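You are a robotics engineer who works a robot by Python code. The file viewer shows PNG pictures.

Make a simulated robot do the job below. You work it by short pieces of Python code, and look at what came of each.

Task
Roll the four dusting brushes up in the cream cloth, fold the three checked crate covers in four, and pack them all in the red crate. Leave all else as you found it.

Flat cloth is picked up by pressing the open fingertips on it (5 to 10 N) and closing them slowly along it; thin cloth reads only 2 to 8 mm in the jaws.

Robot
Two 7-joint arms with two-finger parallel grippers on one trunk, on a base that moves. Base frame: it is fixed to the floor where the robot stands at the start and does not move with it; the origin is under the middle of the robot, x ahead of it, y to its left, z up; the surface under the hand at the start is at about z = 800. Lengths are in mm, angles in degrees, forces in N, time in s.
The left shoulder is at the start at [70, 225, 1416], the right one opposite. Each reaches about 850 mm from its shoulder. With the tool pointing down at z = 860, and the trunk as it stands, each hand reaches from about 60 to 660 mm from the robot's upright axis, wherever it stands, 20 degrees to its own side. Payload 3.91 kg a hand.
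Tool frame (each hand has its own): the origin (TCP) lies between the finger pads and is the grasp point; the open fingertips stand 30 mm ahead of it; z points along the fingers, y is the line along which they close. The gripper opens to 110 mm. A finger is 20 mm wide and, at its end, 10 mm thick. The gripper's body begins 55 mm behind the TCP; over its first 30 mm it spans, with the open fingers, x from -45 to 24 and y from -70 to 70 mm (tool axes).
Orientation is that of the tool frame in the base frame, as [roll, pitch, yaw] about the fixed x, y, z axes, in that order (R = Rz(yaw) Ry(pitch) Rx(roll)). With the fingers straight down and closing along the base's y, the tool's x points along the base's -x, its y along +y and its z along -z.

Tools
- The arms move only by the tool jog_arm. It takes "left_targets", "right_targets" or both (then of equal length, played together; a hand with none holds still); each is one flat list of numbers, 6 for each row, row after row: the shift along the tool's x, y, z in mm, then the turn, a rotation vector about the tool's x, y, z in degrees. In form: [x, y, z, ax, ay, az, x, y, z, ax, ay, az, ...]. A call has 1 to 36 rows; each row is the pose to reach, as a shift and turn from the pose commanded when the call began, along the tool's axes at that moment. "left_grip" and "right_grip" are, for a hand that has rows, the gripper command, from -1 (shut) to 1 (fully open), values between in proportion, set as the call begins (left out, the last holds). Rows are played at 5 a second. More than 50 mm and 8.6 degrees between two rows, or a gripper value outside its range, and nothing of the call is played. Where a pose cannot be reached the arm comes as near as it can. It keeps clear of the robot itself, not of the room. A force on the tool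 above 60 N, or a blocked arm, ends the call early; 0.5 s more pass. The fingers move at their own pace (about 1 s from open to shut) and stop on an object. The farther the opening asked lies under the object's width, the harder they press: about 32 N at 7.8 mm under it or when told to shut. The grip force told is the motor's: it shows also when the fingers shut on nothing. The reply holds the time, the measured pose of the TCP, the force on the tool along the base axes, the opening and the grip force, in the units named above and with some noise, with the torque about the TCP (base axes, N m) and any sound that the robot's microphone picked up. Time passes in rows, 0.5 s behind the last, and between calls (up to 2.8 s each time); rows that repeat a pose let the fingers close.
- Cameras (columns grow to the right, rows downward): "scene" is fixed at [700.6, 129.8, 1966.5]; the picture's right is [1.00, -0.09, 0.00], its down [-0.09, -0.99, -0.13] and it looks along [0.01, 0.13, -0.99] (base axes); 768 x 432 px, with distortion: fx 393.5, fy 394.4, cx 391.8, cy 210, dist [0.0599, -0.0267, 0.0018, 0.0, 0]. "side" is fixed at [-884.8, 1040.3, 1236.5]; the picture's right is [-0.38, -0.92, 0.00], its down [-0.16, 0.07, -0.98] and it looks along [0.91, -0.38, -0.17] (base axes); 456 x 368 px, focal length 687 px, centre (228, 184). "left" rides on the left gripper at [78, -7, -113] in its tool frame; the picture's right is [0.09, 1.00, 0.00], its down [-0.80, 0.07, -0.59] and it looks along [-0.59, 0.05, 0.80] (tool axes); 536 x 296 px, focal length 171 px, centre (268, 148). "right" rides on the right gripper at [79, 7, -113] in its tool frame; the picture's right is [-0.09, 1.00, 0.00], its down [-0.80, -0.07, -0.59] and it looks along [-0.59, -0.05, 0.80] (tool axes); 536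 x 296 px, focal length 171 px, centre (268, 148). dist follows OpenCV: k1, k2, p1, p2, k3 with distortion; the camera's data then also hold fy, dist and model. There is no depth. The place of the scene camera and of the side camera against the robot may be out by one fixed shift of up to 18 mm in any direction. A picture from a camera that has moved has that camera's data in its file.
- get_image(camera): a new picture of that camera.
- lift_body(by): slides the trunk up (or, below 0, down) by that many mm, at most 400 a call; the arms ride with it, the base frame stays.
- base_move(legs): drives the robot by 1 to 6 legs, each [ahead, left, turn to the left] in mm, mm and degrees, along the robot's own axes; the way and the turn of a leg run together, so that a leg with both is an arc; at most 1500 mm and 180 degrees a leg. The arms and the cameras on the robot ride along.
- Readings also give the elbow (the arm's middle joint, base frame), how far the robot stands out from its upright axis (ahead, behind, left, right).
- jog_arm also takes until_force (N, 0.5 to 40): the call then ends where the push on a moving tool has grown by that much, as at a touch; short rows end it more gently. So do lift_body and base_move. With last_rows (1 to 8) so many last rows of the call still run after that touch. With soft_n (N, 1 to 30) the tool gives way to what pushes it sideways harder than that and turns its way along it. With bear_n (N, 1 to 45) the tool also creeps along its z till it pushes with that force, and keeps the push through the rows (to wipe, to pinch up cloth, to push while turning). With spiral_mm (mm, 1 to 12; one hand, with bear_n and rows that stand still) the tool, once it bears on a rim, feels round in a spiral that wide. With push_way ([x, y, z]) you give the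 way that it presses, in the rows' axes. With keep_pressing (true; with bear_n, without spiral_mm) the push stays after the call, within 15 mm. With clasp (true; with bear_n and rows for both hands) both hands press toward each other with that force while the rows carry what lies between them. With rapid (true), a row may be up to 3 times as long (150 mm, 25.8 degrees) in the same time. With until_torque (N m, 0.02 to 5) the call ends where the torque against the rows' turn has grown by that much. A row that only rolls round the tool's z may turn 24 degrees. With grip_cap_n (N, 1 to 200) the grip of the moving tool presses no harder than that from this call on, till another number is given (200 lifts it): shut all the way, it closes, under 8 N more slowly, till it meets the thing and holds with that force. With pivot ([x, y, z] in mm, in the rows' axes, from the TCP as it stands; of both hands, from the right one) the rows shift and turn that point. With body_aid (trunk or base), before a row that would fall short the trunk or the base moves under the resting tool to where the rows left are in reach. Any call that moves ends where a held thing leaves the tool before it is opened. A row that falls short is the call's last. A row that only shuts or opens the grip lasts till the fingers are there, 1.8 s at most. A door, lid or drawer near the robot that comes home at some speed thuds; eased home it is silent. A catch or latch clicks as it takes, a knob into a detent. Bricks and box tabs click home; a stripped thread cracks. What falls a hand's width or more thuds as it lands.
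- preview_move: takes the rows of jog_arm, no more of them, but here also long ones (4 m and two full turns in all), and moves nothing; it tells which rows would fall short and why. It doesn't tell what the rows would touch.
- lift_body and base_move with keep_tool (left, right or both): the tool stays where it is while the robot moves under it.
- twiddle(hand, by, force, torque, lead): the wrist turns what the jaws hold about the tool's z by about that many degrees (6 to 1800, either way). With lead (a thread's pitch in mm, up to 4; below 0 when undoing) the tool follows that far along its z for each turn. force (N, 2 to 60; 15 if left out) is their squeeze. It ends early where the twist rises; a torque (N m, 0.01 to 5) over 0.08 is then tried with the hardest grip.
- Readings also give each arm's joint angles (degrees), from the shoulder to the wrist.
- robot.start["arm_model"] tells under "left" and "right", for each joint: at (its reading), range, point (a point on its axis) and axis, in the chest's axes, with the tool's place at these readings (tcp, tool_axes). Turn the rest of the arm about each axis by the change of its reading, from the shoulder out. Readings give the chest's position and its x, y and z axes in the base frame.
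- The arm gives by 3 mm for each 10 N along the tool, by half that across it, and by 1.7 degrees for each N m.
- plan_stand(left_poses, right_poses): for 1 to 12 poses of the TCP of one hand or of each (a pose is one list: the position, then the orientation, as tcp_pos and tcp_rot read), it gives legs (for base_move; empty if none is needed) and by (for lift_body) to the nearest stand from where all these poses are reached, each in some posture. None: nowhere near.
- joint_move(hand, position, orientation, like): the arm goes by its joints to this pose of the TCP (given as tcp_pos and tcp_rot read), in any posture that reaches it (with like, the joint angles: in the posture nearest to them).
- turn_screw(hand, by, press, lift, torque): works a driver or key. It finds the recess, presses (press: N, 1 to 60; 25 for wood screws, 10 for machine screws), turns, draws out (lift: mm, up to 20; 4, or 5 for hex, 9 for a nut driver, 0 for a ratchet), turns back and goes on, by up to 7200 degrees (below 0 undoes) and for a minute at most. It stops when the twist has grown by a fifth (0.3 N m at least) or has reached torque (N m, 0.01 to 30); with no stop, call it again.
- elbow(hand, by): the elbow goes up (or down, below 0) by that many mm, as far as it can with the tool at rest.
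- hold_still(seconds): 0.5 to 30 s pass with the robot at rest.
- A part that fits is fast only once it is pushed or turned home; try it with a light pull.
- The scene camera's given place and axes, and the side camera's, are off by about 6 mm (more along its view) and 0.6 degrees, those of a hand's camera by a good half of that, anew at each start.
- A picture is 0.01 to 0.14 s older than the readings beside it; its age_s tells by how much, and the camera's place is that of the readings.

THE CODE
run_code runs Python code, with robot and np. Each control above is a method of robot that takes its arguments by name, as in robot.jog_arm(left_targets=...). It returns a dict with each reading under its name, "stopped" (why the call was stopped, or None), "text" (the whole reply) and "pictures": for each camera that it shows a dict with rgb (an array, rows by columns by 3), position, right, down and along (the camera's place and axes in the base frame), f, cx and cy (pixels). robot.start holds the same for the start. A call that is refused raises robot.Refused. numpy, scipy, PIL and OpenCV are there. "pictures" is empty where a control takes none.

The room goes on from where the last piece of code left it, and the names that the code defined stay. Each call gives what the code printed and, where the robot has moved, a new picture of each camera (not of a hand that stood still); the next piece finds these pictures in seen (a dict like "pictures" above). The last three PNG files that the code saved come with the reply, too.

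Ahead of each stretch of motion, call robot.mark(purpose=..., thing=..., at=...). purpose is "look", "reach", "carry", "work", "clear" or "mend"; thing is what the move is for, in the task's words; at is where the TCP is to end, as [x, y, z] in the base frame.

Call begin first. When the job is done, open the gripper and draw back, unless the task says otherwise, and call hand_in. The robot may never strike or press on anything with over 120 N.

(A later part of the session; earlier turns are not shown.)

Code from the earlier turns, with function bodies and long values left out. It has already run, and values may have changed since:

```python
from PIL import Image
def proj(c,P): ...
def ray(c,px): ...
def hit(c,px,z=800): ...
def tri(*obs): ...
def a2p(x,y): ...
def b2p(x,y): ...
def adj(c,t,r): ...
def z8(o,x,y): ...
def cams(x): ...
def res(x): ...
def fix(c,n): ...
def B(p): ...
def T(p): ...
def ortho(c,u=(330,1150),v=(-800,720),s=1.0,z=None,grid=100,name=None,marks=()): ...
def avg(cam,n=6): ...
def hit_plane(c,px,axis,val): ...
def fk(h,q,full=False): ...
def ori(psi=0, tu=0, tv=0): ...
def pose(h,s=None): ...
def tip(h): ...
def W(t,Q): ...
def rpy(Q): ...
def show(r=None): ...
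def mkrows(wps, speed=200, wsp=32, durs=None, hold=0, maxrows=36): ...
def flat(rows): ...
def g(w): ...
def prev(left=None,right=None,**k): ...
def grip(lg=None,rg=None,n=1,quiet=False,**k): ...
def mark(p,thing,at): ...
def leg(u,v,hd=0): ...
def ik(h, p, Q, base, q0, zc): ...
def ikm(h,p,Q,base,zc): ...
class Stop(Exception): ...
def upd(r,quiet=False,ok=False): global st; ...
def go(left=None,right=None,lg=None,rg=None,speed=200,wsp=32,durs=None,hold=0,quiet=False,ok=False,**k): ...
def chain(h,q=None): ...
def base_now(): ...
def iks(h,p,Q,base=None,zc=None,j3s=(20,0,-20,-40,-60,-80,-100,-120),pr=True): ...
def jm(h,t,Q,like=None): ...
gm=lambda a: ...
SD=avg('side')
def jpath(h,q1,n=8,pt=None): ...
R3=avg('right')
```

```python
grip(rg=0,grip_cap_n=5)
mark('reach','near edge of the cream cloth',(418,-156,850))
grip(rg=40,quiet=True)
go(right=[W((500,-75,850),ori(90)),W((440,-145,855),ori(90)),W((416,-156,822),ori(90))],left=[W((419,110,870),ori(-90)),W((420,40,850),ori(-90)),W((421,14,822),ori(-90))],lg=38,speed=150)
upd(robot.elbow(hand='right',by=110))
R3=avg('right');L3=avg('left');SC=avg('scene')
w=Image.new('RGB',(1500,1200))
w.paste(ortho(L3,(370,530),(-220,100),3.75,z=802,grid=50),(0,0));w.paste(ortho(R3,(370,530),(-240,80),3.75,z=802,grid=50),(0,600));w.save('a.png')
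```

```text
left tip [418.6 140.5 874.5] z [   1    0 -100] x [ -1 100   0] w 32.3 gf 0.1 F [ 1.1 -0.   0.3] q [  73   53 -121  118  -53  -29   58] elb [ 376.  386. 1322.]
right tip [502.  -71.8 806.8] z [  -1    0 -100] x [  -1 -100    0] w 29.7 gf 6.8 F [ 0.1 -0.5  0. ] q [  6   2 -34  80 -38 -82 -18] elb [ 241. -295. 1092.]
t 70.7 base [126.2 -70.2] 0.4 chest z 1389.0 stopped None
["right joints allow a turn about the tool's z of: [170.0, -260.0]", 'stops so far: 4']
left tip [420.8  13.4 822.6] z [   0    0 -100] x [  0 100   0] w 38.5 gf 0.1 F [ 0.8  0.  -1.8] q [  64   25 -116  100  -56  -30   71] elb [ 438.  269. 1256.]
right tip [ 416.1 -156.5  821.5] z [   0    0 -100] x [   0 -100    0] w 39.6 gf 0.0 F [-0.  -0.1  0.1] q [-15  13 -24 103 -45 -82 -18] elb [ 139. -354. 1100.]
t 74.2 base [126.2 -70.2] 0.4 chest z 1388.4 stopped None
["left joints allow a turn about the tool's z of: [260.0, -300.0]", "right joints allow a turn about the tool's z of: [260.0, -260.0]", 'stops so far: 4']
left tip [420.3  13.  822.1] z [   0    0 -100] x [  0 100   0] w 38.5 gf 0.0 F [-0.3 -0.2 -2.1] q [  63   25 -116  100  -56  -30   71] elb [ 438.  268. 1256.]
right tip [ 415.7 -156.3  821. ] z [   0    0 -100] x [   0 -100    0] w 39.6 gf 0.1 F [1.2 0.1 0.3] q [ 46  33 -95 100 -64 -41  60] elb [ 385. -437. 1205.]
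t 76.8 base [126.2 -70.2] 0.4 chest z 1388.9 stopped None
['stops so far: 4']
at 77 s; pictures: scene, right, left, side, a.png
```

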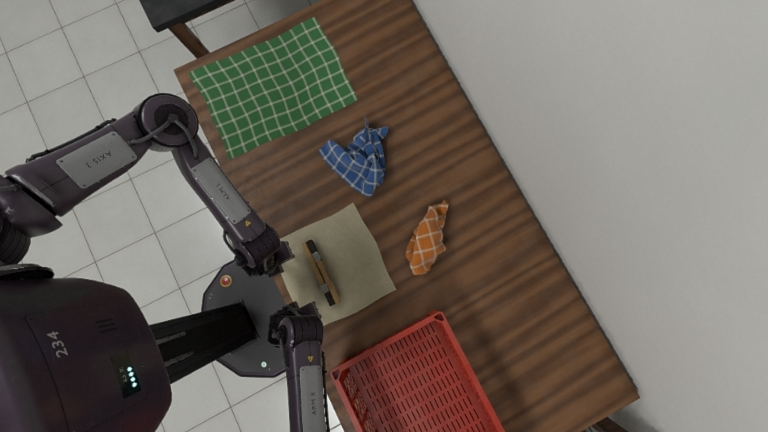

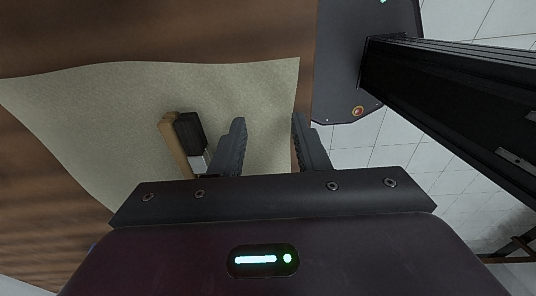

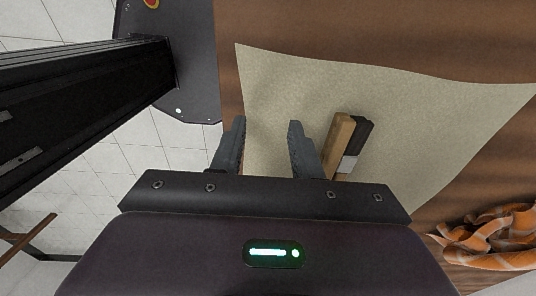

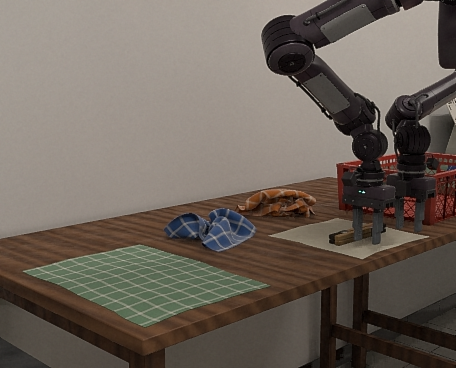

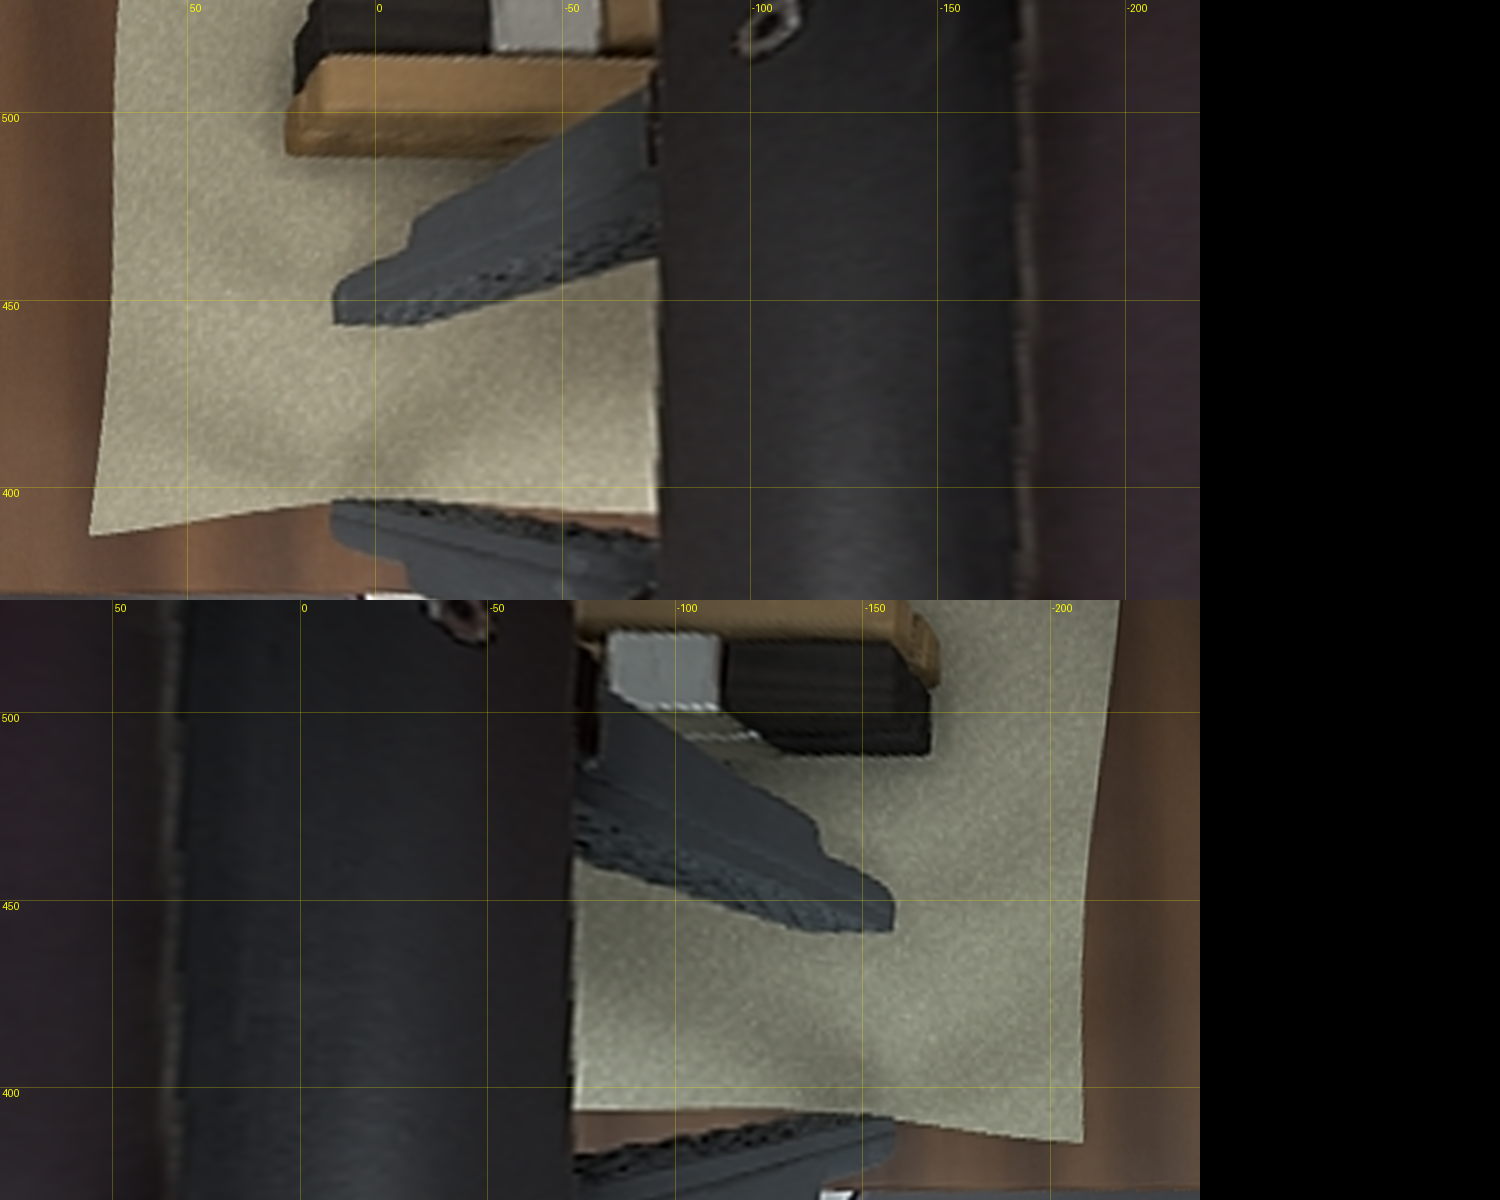

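```python
mark('reach','near edge of the cream cloth',(417,-156,831))
go(left=[W((421,14,804),ori(-90))],right=[W((417,-156,804),ori(90))],speed=60,quiet=True)
r=grip(lg=38,rg=38,n=4,bear_n=7)
print(r['text'])
```

```text
left tip [421.9  14.3 801.7] z [   0    0 -100] x [  0 100   0] w 38.5 gf 0.1 F [ 0.6 -1.3  8.3] q [  62   24 -118   97  -53  -30   69] elb [ 437.  262. 1249.]
right tip [ 417.4 -155.6  801.1] z [   0    0 -100] x [   0 -100    0] w 37.6 gf 0.0 F [ 0.6 -0.8  4.6] q [ 45  31 -96  97 -60 -41  56] elb [ 383. -432. 1198.]
t 79.5 base [126.2 -70.2] 0.4 chest z 1388.6 stopped None
["left joints allow a turn about the tool's z of: [260.0, -290.0]", "right joints allow a turn about the tool's z of: [290.0, -260.0]", 'stops so far: 4']
t: 79.5
left_tcp_pos: [386.2, 170.5, 831.7]
left_tcp_rot: [-179.9, -0.2, 111.7]
left_wrist_force: [1.0, -1.0, 8.3]
left_mean force: [1.32, -1.44, 6.56]
left_torque: [0.31, 0.3, 0.28]
left_grip_width: 38.5
left_grasp_force: 0.1
left_joint angles: [62.2, 23.7, -118.2, 96.7, -52.6, -29.6, 69.0]
left_elbow: [308.0, 406.0, 1249.0]
right_tcp_pos: [445.3, 11.3, 831.1]
right_tcp_rot: [180.0, 0.1, -68.0]
right_wrist_force: [0.8, -0.5, 4.6]
right_mean force: [0.57, -0.67, 3.38]
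right_torque: [-0.17, 0.2, 0.15]
right_grip_width: 37.6
right_grasp_force: 0.0
right_joint angles: [44.8, 31.4, -96.4, 96.6, -60.3, -40.8, 56.4]
right_elbow: [516.0, -258.0, 1198.0]
left joints allow a turn about the tool's z of: [260.0, -290.0]
right joints allow a turn about the tool's z of: [290.0, -260.0]
trunk travel left (down, up): [-884.0, 56.0]
robot x, y, heading: [143.3, -18.0, 22.3]
stands out: [400.0, 260.0, 400.0, 430.0]
chest position: [144.8, -16.5, 1388.6]
chest axes: [[0.9254, 0.3789, -0.0028], [-0.3789, 0.9254, -0.0001], [0.0026, 0.0012, 1.0]]
stops so far: 4
at 80 s; pictures: scene, right, left, side
```

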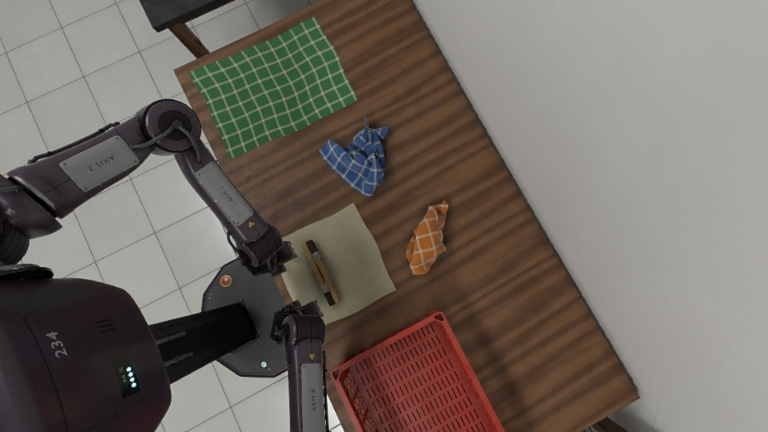

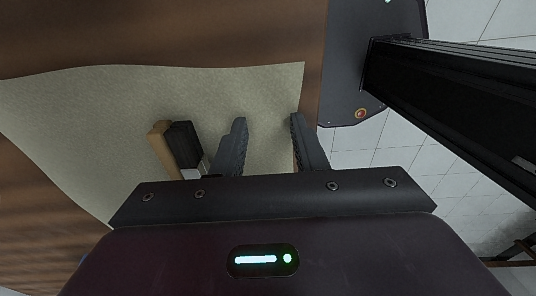

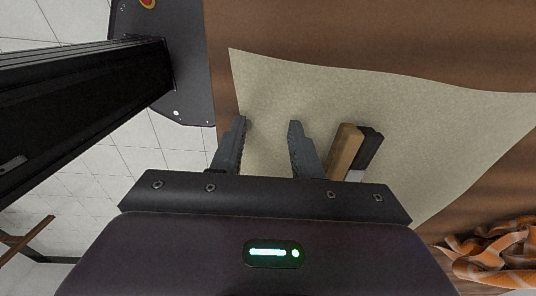

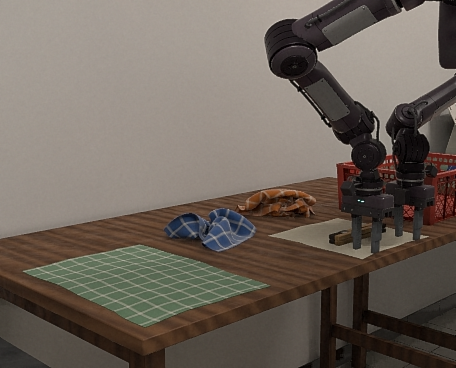

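```python
mark('work','pinch the cream cloth edge',(417,-156,831))
r=grip(lg=0,rg=0,n=7,bear_n=7,grip_cap_n=25)
def hands(name='a.png',box=(118,20,418,200),k=3,side=None,n=3):
    global R3,L3,SD,SC
    R3=avg('right',n);L3=avg('left',n);SD=avg('side',n);SC=avg('scene',n)
    w,h=(box[2]-box[0])*k,(box[3]-box[1])*k
    I=Image.new('RGB',(2*w,h+(700 if side else 0)))
    for i,c in enumerate((L3,R3)): I.paste(Image.fromarray(c['rgb']).crop(box).resize((w,h),Image.BICUBIC),(i*w,0))
    if side:
        s=Image.fromarray(SD['rgb']).crop(side);kk=min(700/s.size[1],2*w/s.size[0]);I.paste(s.resize((int(s.size[0]*kk),int(s.size[1]*kk)),Image.BICUBIC),(0,h))
    I.save(name)
hands(side=(260,190,456,275))
```

```text
left tip [421.9  13.3 801.7] z [   0    0 -100] x [  0 100   0] w 2.0 gf 24.7 F [ 2.  -2.   9.3] q [  62   24 -118   97  -52  -30   69] elb [ 436.  263. 1249.]
right tip [ 417.5 -155.3  801.1] z [   0    1 -100] x [   0 -100   -1] w 2.0 gf 31.8 F [ 0.6 -0.8  6.4] q [ 45  32 -96  97 -60 -41  56] elb [ 382. -433. 1198.]
t 82.5 base [126.2 -70.2] 0.4 chest z 1388.7 stopped None
["left joints allow a turn about the tool's z of: [260.0, -290.0]", "right joints allow a turn about the tool's z of: [290.0, -260.0]", 'stops so far: 4']
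at 83 s; pictures: scene, right, left, side, a.png
```

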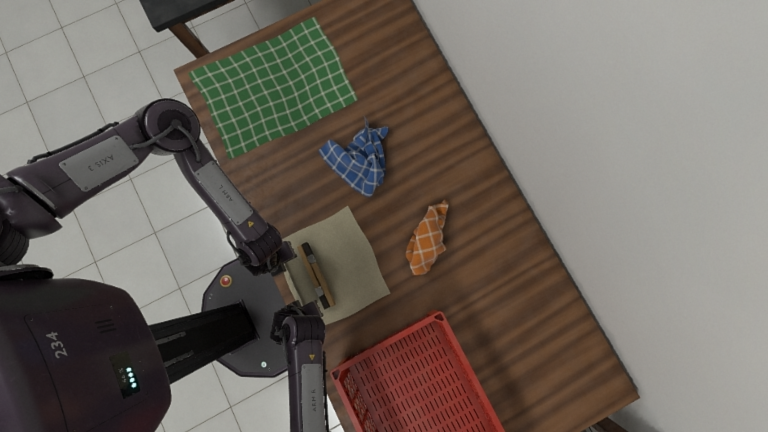

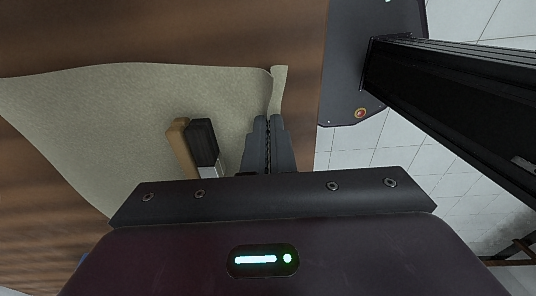

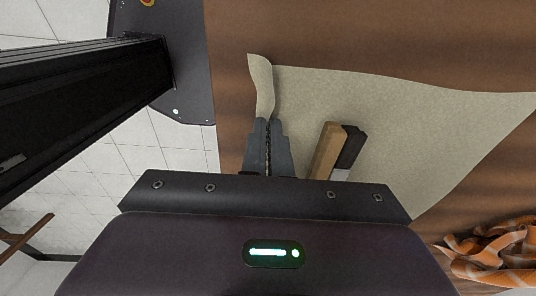

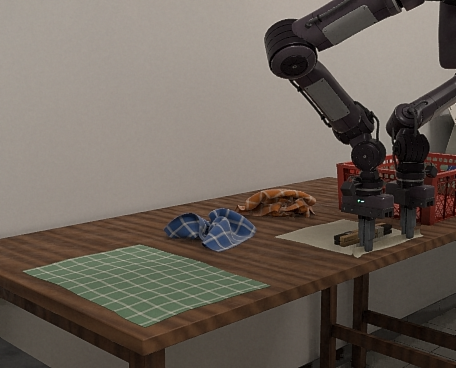

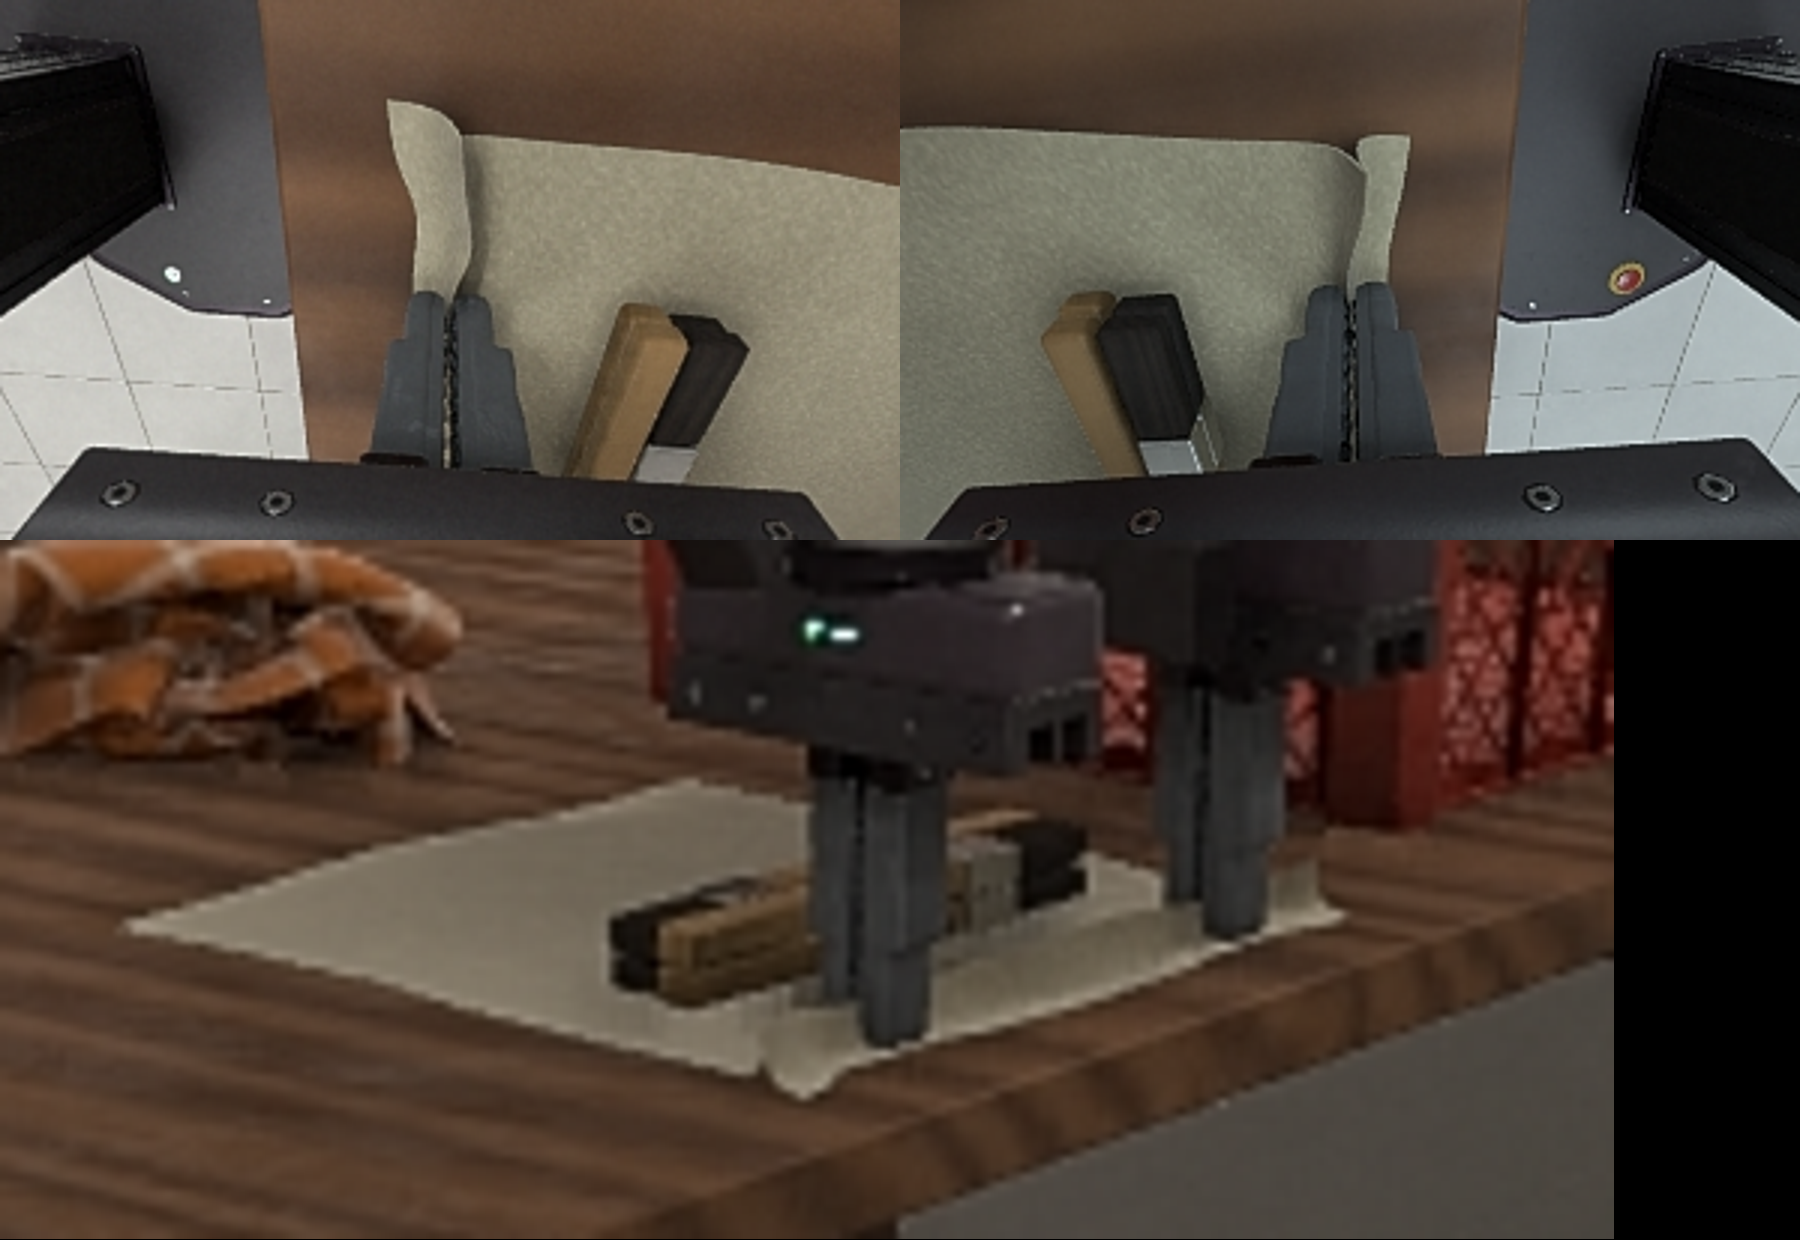

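```python
mark('work','roll the cream cloth over the brushes',(514,-156,860))
Lw=[W((428,14,822),ori(-90,-8)),W((447,14,841),ori(-90,-22)),W((468,14,847),ori(-90,-36)),W((487,14,838),ori(-90,-50))]
Rw=[W((424,-155.5,822),ori(90,-8)),W((445,-155.5,843),ori(90,-22)),W((468,-155.5,851),ori(90,-36)),W((490,-155.5,839),ori(90,-50))]
go(left=Lw,right=Rw,speed=60,wsp=22)
hands(side=(260,170,456,275))
```

```text
Traceback (most recent call last):
  File "code39", line 5, in <module>
    go(left=Lw,right=Rw,speed=60,wsp=22)
    ~~^^^^^^^^^^^^^^^^^^^^^^^^^^^^^^^^^^
  File "code13", line 12, in go
    if 'every row is in reach' not in pv['text']: raise Stop('preview: '+pv['text'])
                                                  ^^^^^^^^^^^^^^^^^^^^^^^^^^^^^^^^^^
Stop: preview: left hand would fall short: row 11, 12, 13 (row 11: the arm would meet the other arm; short by 5.0 mm and 2.0 degrees; another posture of the arm reaches the last pose; with body_aid the robot looks for a place from which the rows are in reach)
right hand would fall short: row 11, 12, 13 (row 11: the arm would meet the other arm; short by 6.0 mm and 2.0 degrees; another posture of the arm reaches the last pose; with body_aid the robot looks for a place from which the rows are in reach)
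at 83 s; pictures: scene, side
```

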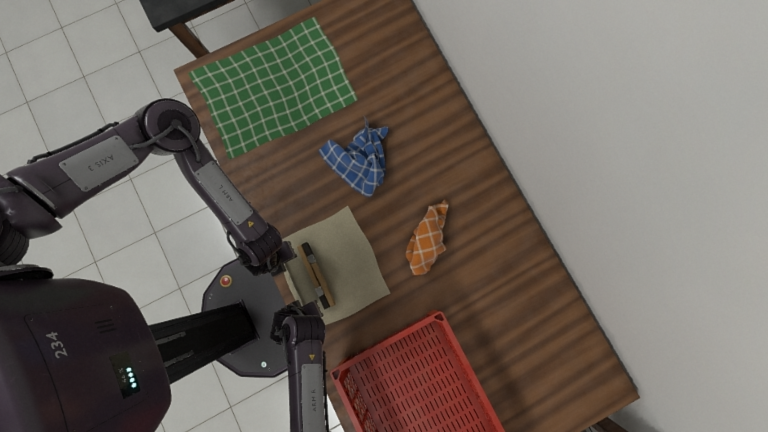

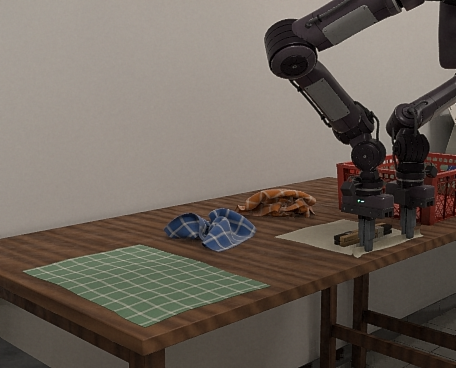

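```python
def flap(tu,tv):
    f=[.16,.44,.72,1]
    Lp=[(428,14,822),(447,14,841),(468,14,847),(487,14,838)];Rp=[(424,-155.5,822),(445,-155.5,843),(468,-155.5,851),(490,-155.5,839)]
    return [W(p,ori(-90,tu*a,-tv*a)) for p,a in zip(Lp,f)],[W(p,ori(90,tu*a,tv*a)) for p,a in zip(Rp,f)]
for tu,tv in [(-38,0),(-42,0),(-45,6),(-50,10)]:
    print(tu,tv);prev(*flap(tu,tv),speed=60,wsp=22)
```

```text
-38 0
11 rows: every row is in reach
-42 0
12 rows: left hand would fall short: row 11, 12 (row 11: the arm would meet the other arm; short by 6.0 mm and 3.0 degrees; the last pose is in reach with the trunk moved by -50.0 mm; with body_aid the robot looks for a place from which the rows are in reach)
right hand would fall short: row 12 (row 12: the arm would meet the other arm; short by 6.0 mm and 2.0 degrees; another posture of the arm reaches the last pose; with body_aid the robot looks for a place from which the rows are in reach)
-45 6
12 rows: every row is in reach
-50 10
14 rows: left hand would fall short: row 13, 14 (row 13: joint 3 at its end (1 is at the shoulder); short by 4.0 mm and 2.0 degrees; another posture of the arm reaches the last pose; with body_aid the robot looks for a place from which the rows are in reach)
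right hand would fall short: row 13, 14 (row 13: joint 3 at its end (1 is at the shoulder); short by 3.0 mm and 1.0 degrees; another posture of the arm reaches the last pose; with body_aid the robot looks for a place from which the rows are in reach)
at 83 s; pictures: scene, side
```

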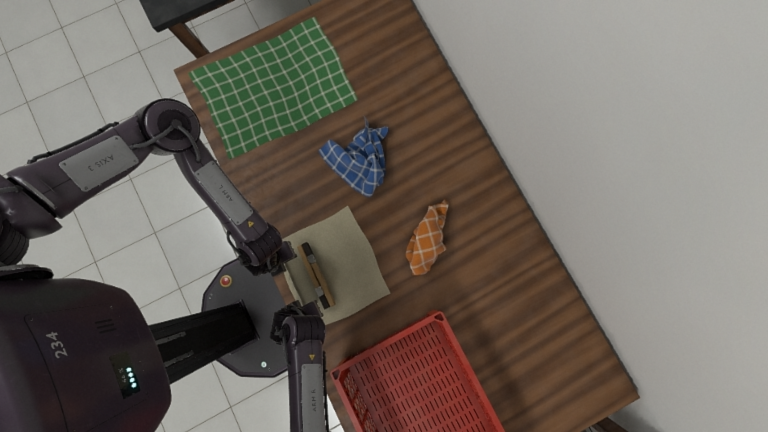

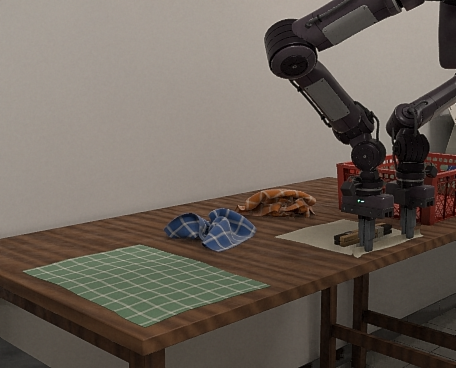

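```python
mark('work','roll the cream cloth over the brushes',(510,-158,861))
go(*flap(-42,6),speed=60,wsp=22)
hands(side=(260,170,456,275))
```

```text
left tip [486.5  15.1 834.6] z [-66 -11 -74] x [-7 99 -8] w 2.0 gf 24.8 F [ 2.2 -2.6 -1.2] q [  65   -4 -131   34  -75   49   39] elb [ 458.  122. 1250.]
right tip [ 493.1 -154.4  834.5] z [-67  10 -74] x [ -7 -99  -7] w 2.0 gf 31.9 F [-1.3  1.2  0.3] q [  62   -8 -133   23  -81   52   32] elb [ 450. -238. 1237.]
t 86.3 base [126.2 -70.2] 0.4 chest z 1387.9 stopped None
["left joints allow a turn about the tool's z of: [230.0, -140.0]", "right joints allow a turn about the tool's z of: [140.0, -230.0]", 'stops so far: 4']
at 87 s; pictures: scene, right, left, side, a.png
```

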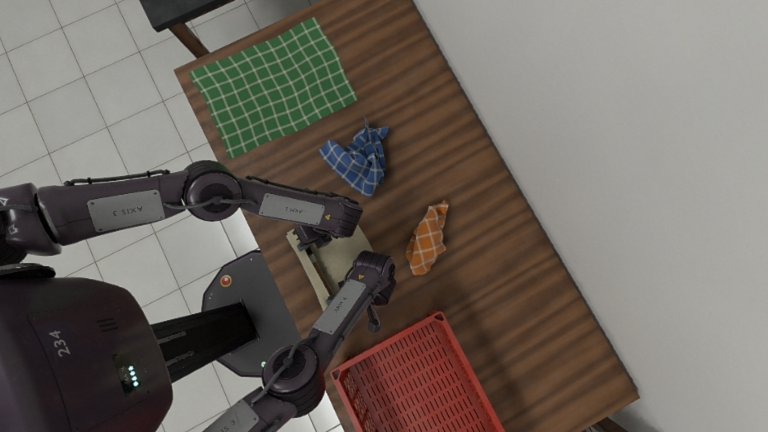

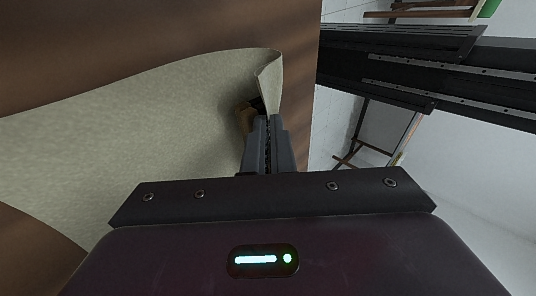

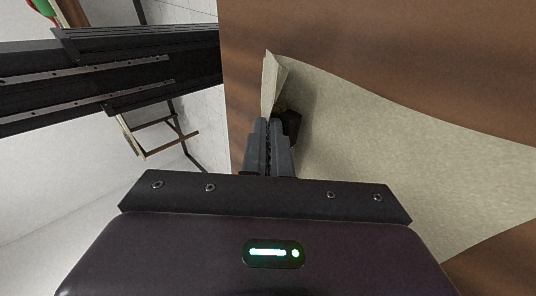

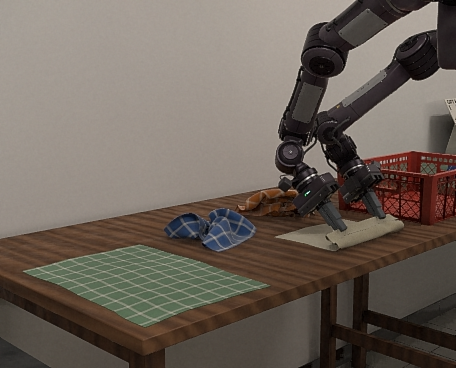

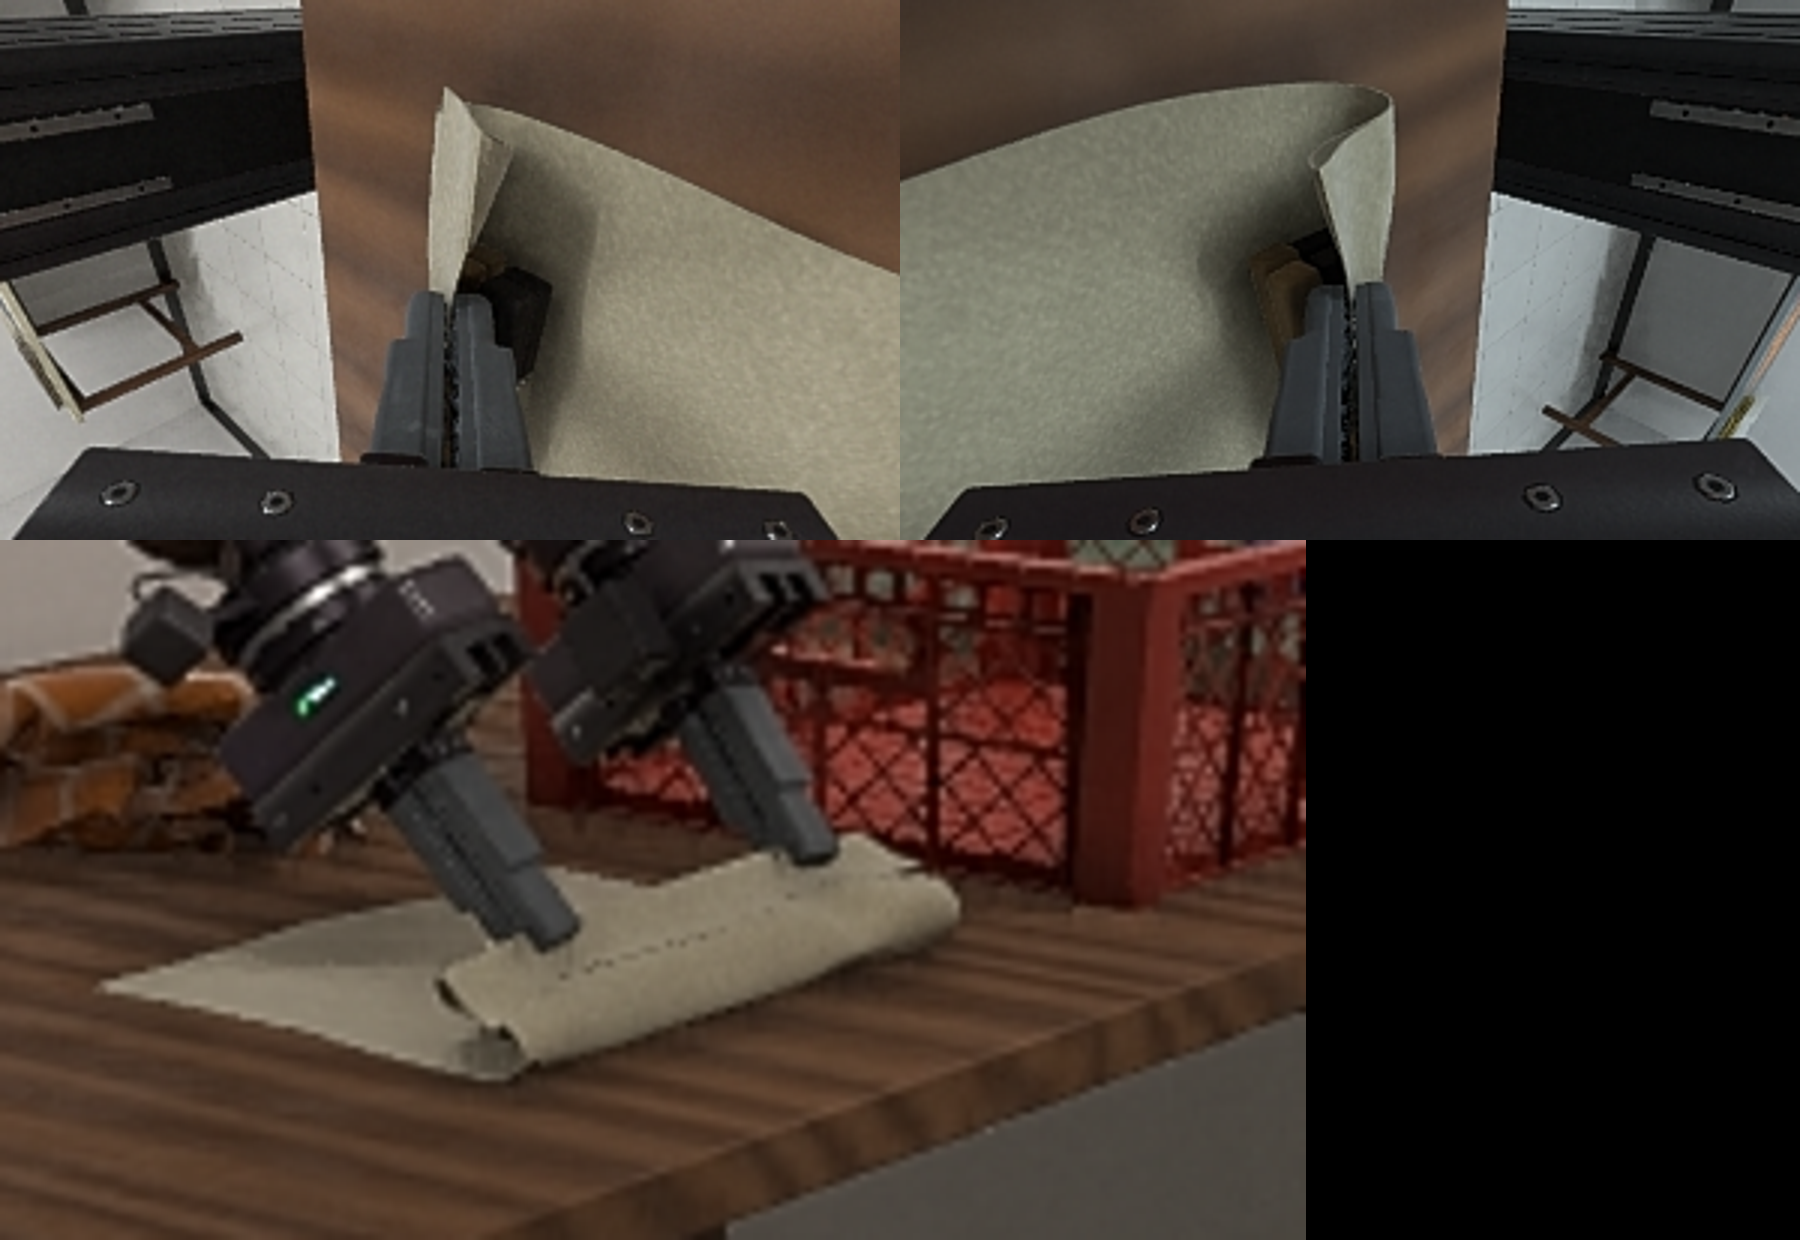

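```python
mark('work','roll the cream cloth over the brushes',(560,-158,880))
go(left=[W((482,15,841),ori(-90,-42,-6))],right=[W((487,-155,841),ori(90,-42,6))],lg=20,rg=20,durs=[.4],hold=1)
hands(side=(260,170,456,275))
```

```text
left tip [481.6  15.3 841.4] z [-67 -10 -74] x [-7 99 -7] w 20.0 gf 0.1 F [ 1.5  0.6 -2.3] q [  67   -2 -131   40  -73   48   43] elb [ 464.  135. 1261.]
right tip [ 483.5 -157.3  843. ] z [-67  10 -74] x [ -7 -99  -7] w 19.8 gf 0.0 F [ 0.3 -0.   0.1] q [  64    0 -122   36  -80   41   36] elb [ 461. -276. 1250.]
t 88.5 base [126.2 -70.2] 0.4 chest z 1389.0 stopped None
["left joints allow a turn about the tool's z of: [230.0, -140.0]", "right joints allow a turn about the tool's z of: [140.0, -230.0]", 'stops so far: 4']
at 89 s; pictures: scene, right, left, side, a.png
```

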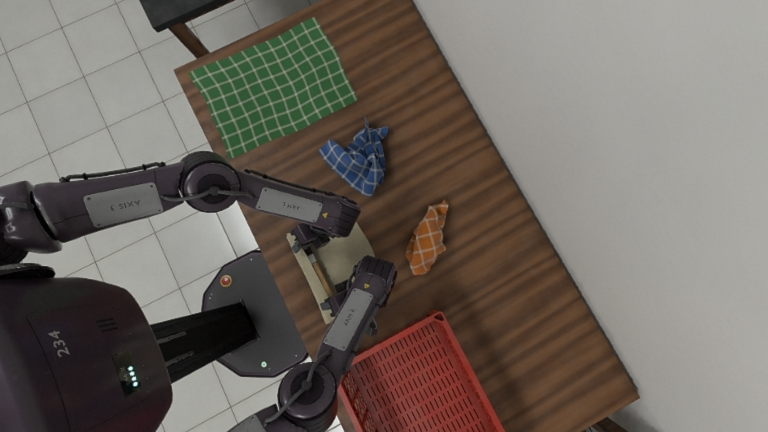

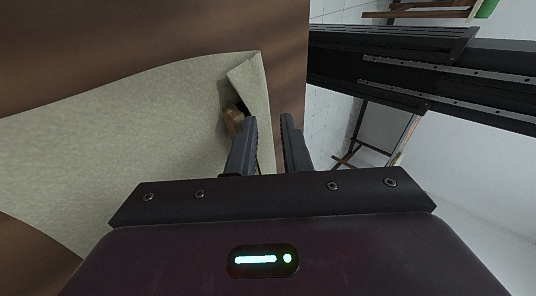

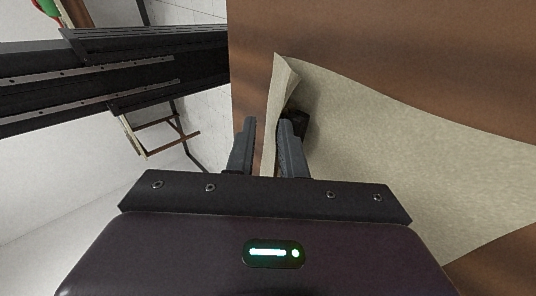

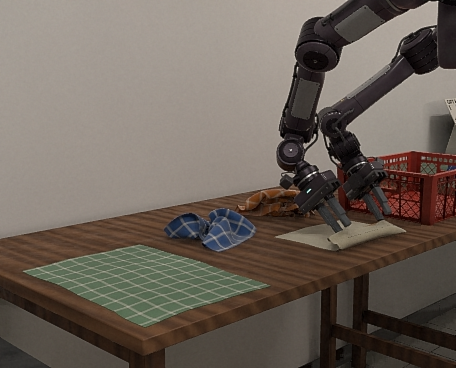

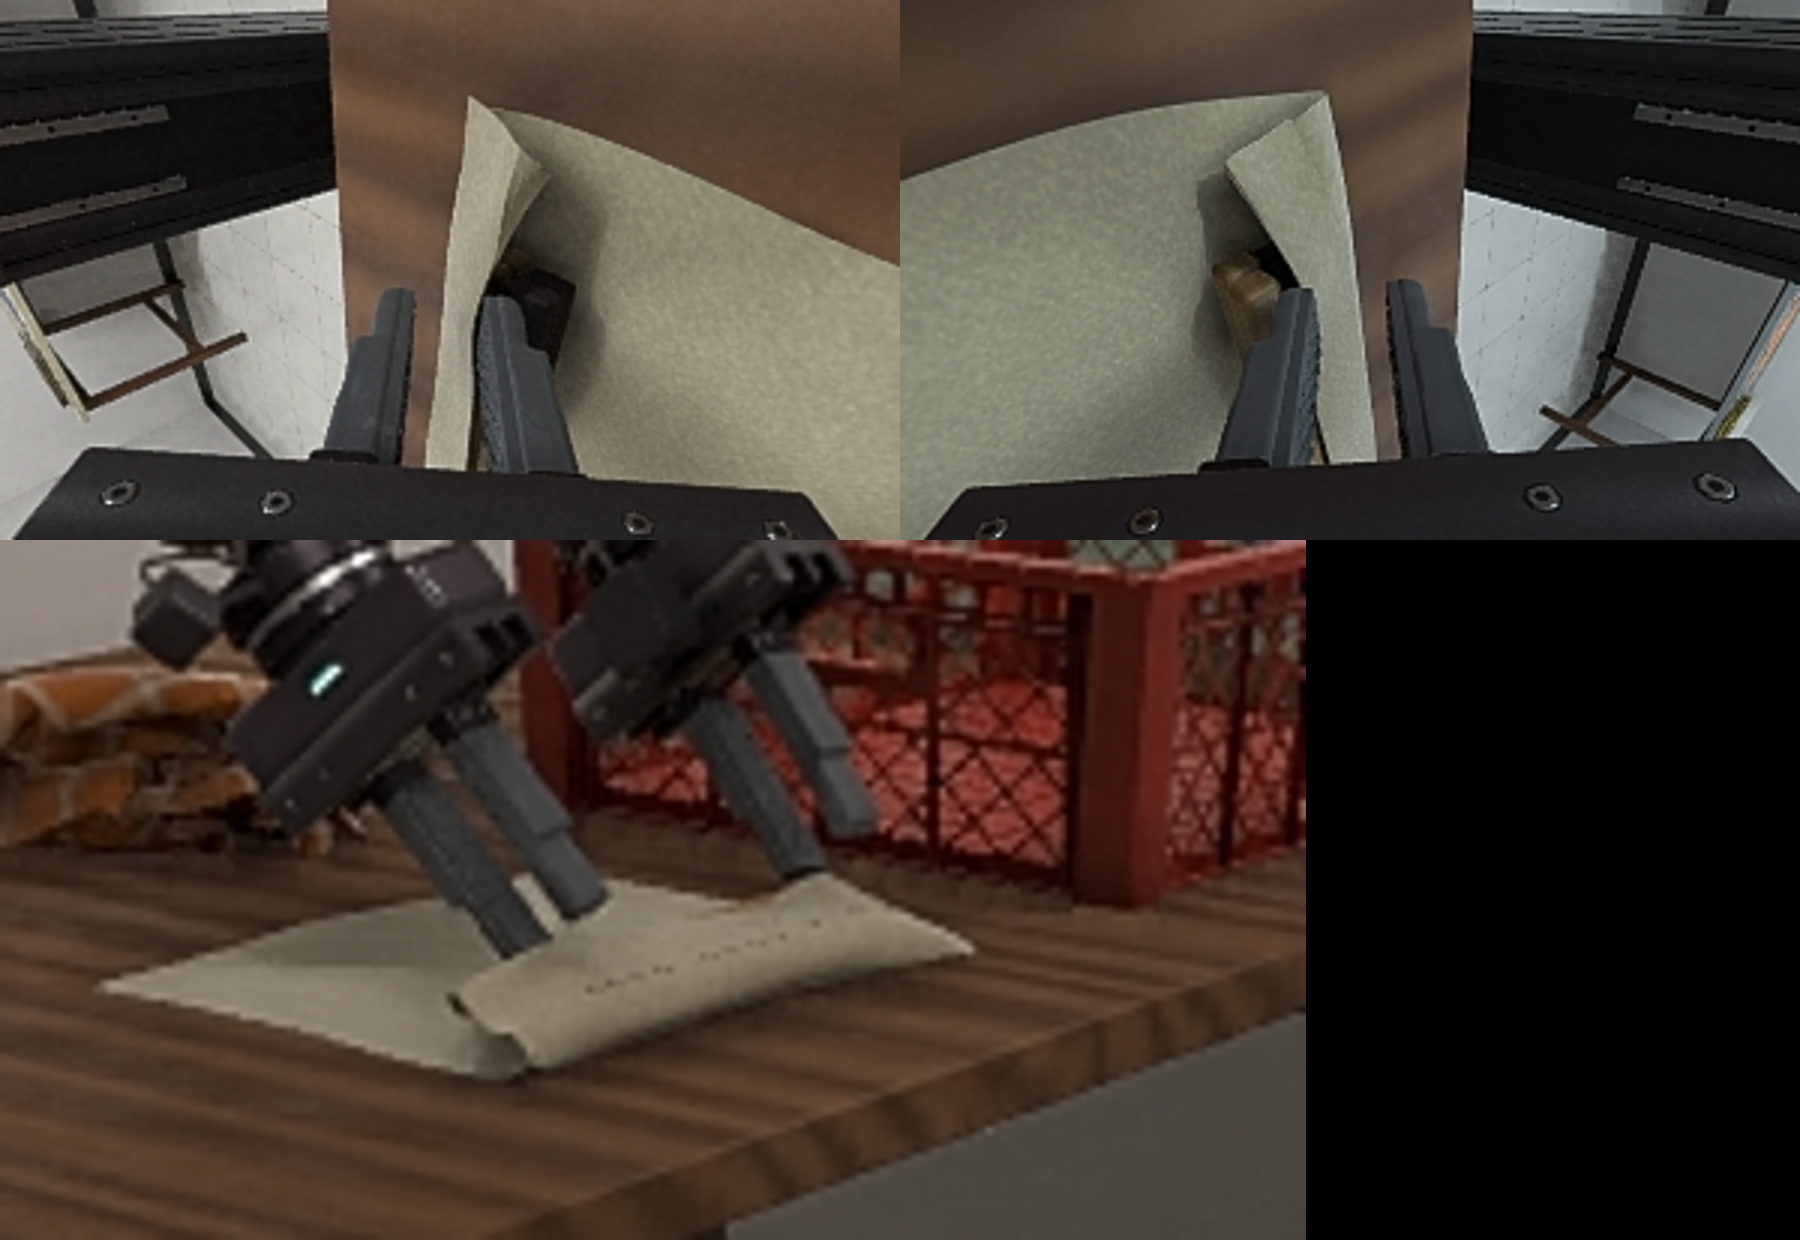

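```python
mark('mend','cream cloth flap, doubled back',(432,-156,890))
go(left=[W((497,17,862),ori(-86,-36,-5)),W((470,18,885),ori(-50,-12,0)),W((432,18,858),ori(0))],right=[W((499,-159,863),ori(86,-36,5)),W((470,-160,885),ori(50,-12,0)),W((432,-160,858),ori(0))],lg=50,rg=50,speed=120,wsp=38)
hands(box=(68,0,468,190),k=2,side=(260,190,456,275))
ortho(SC,(380,700),(-260,120),4,grid=50,name='b.png')
```

```text
left tip [430.   18.2 858. ] z [   1    0 -100] x [-100    0   -1] w 49.9 gf 0.1 F [ 1.3 -2.5 -0.7] q [  61   30 -107  105  -65  -33  162] elb [ 425.  290. 1254.]
right tip [ 432.4 -159.7  857.3] z [   0    0 -100] x [-100   -1    0] w 49.9 gf 0.1 F [-1.  -0.4  0.6] q [  60   32 -105  106  -65  -33  160] elb [ 424. -433. 1252.]
t 93.0 base [126.2 -70.2] 0.4 chest z 1389.1 stopped None
["left joints allow a turn about the tool's z of: [350.0, -20.0]", "right joints allow a turn about the tool's z of: [20.0, -350.0]", 'stops so far: 4']
at 93 s; pictures: scene, right, left, side, a.png, b.png
```

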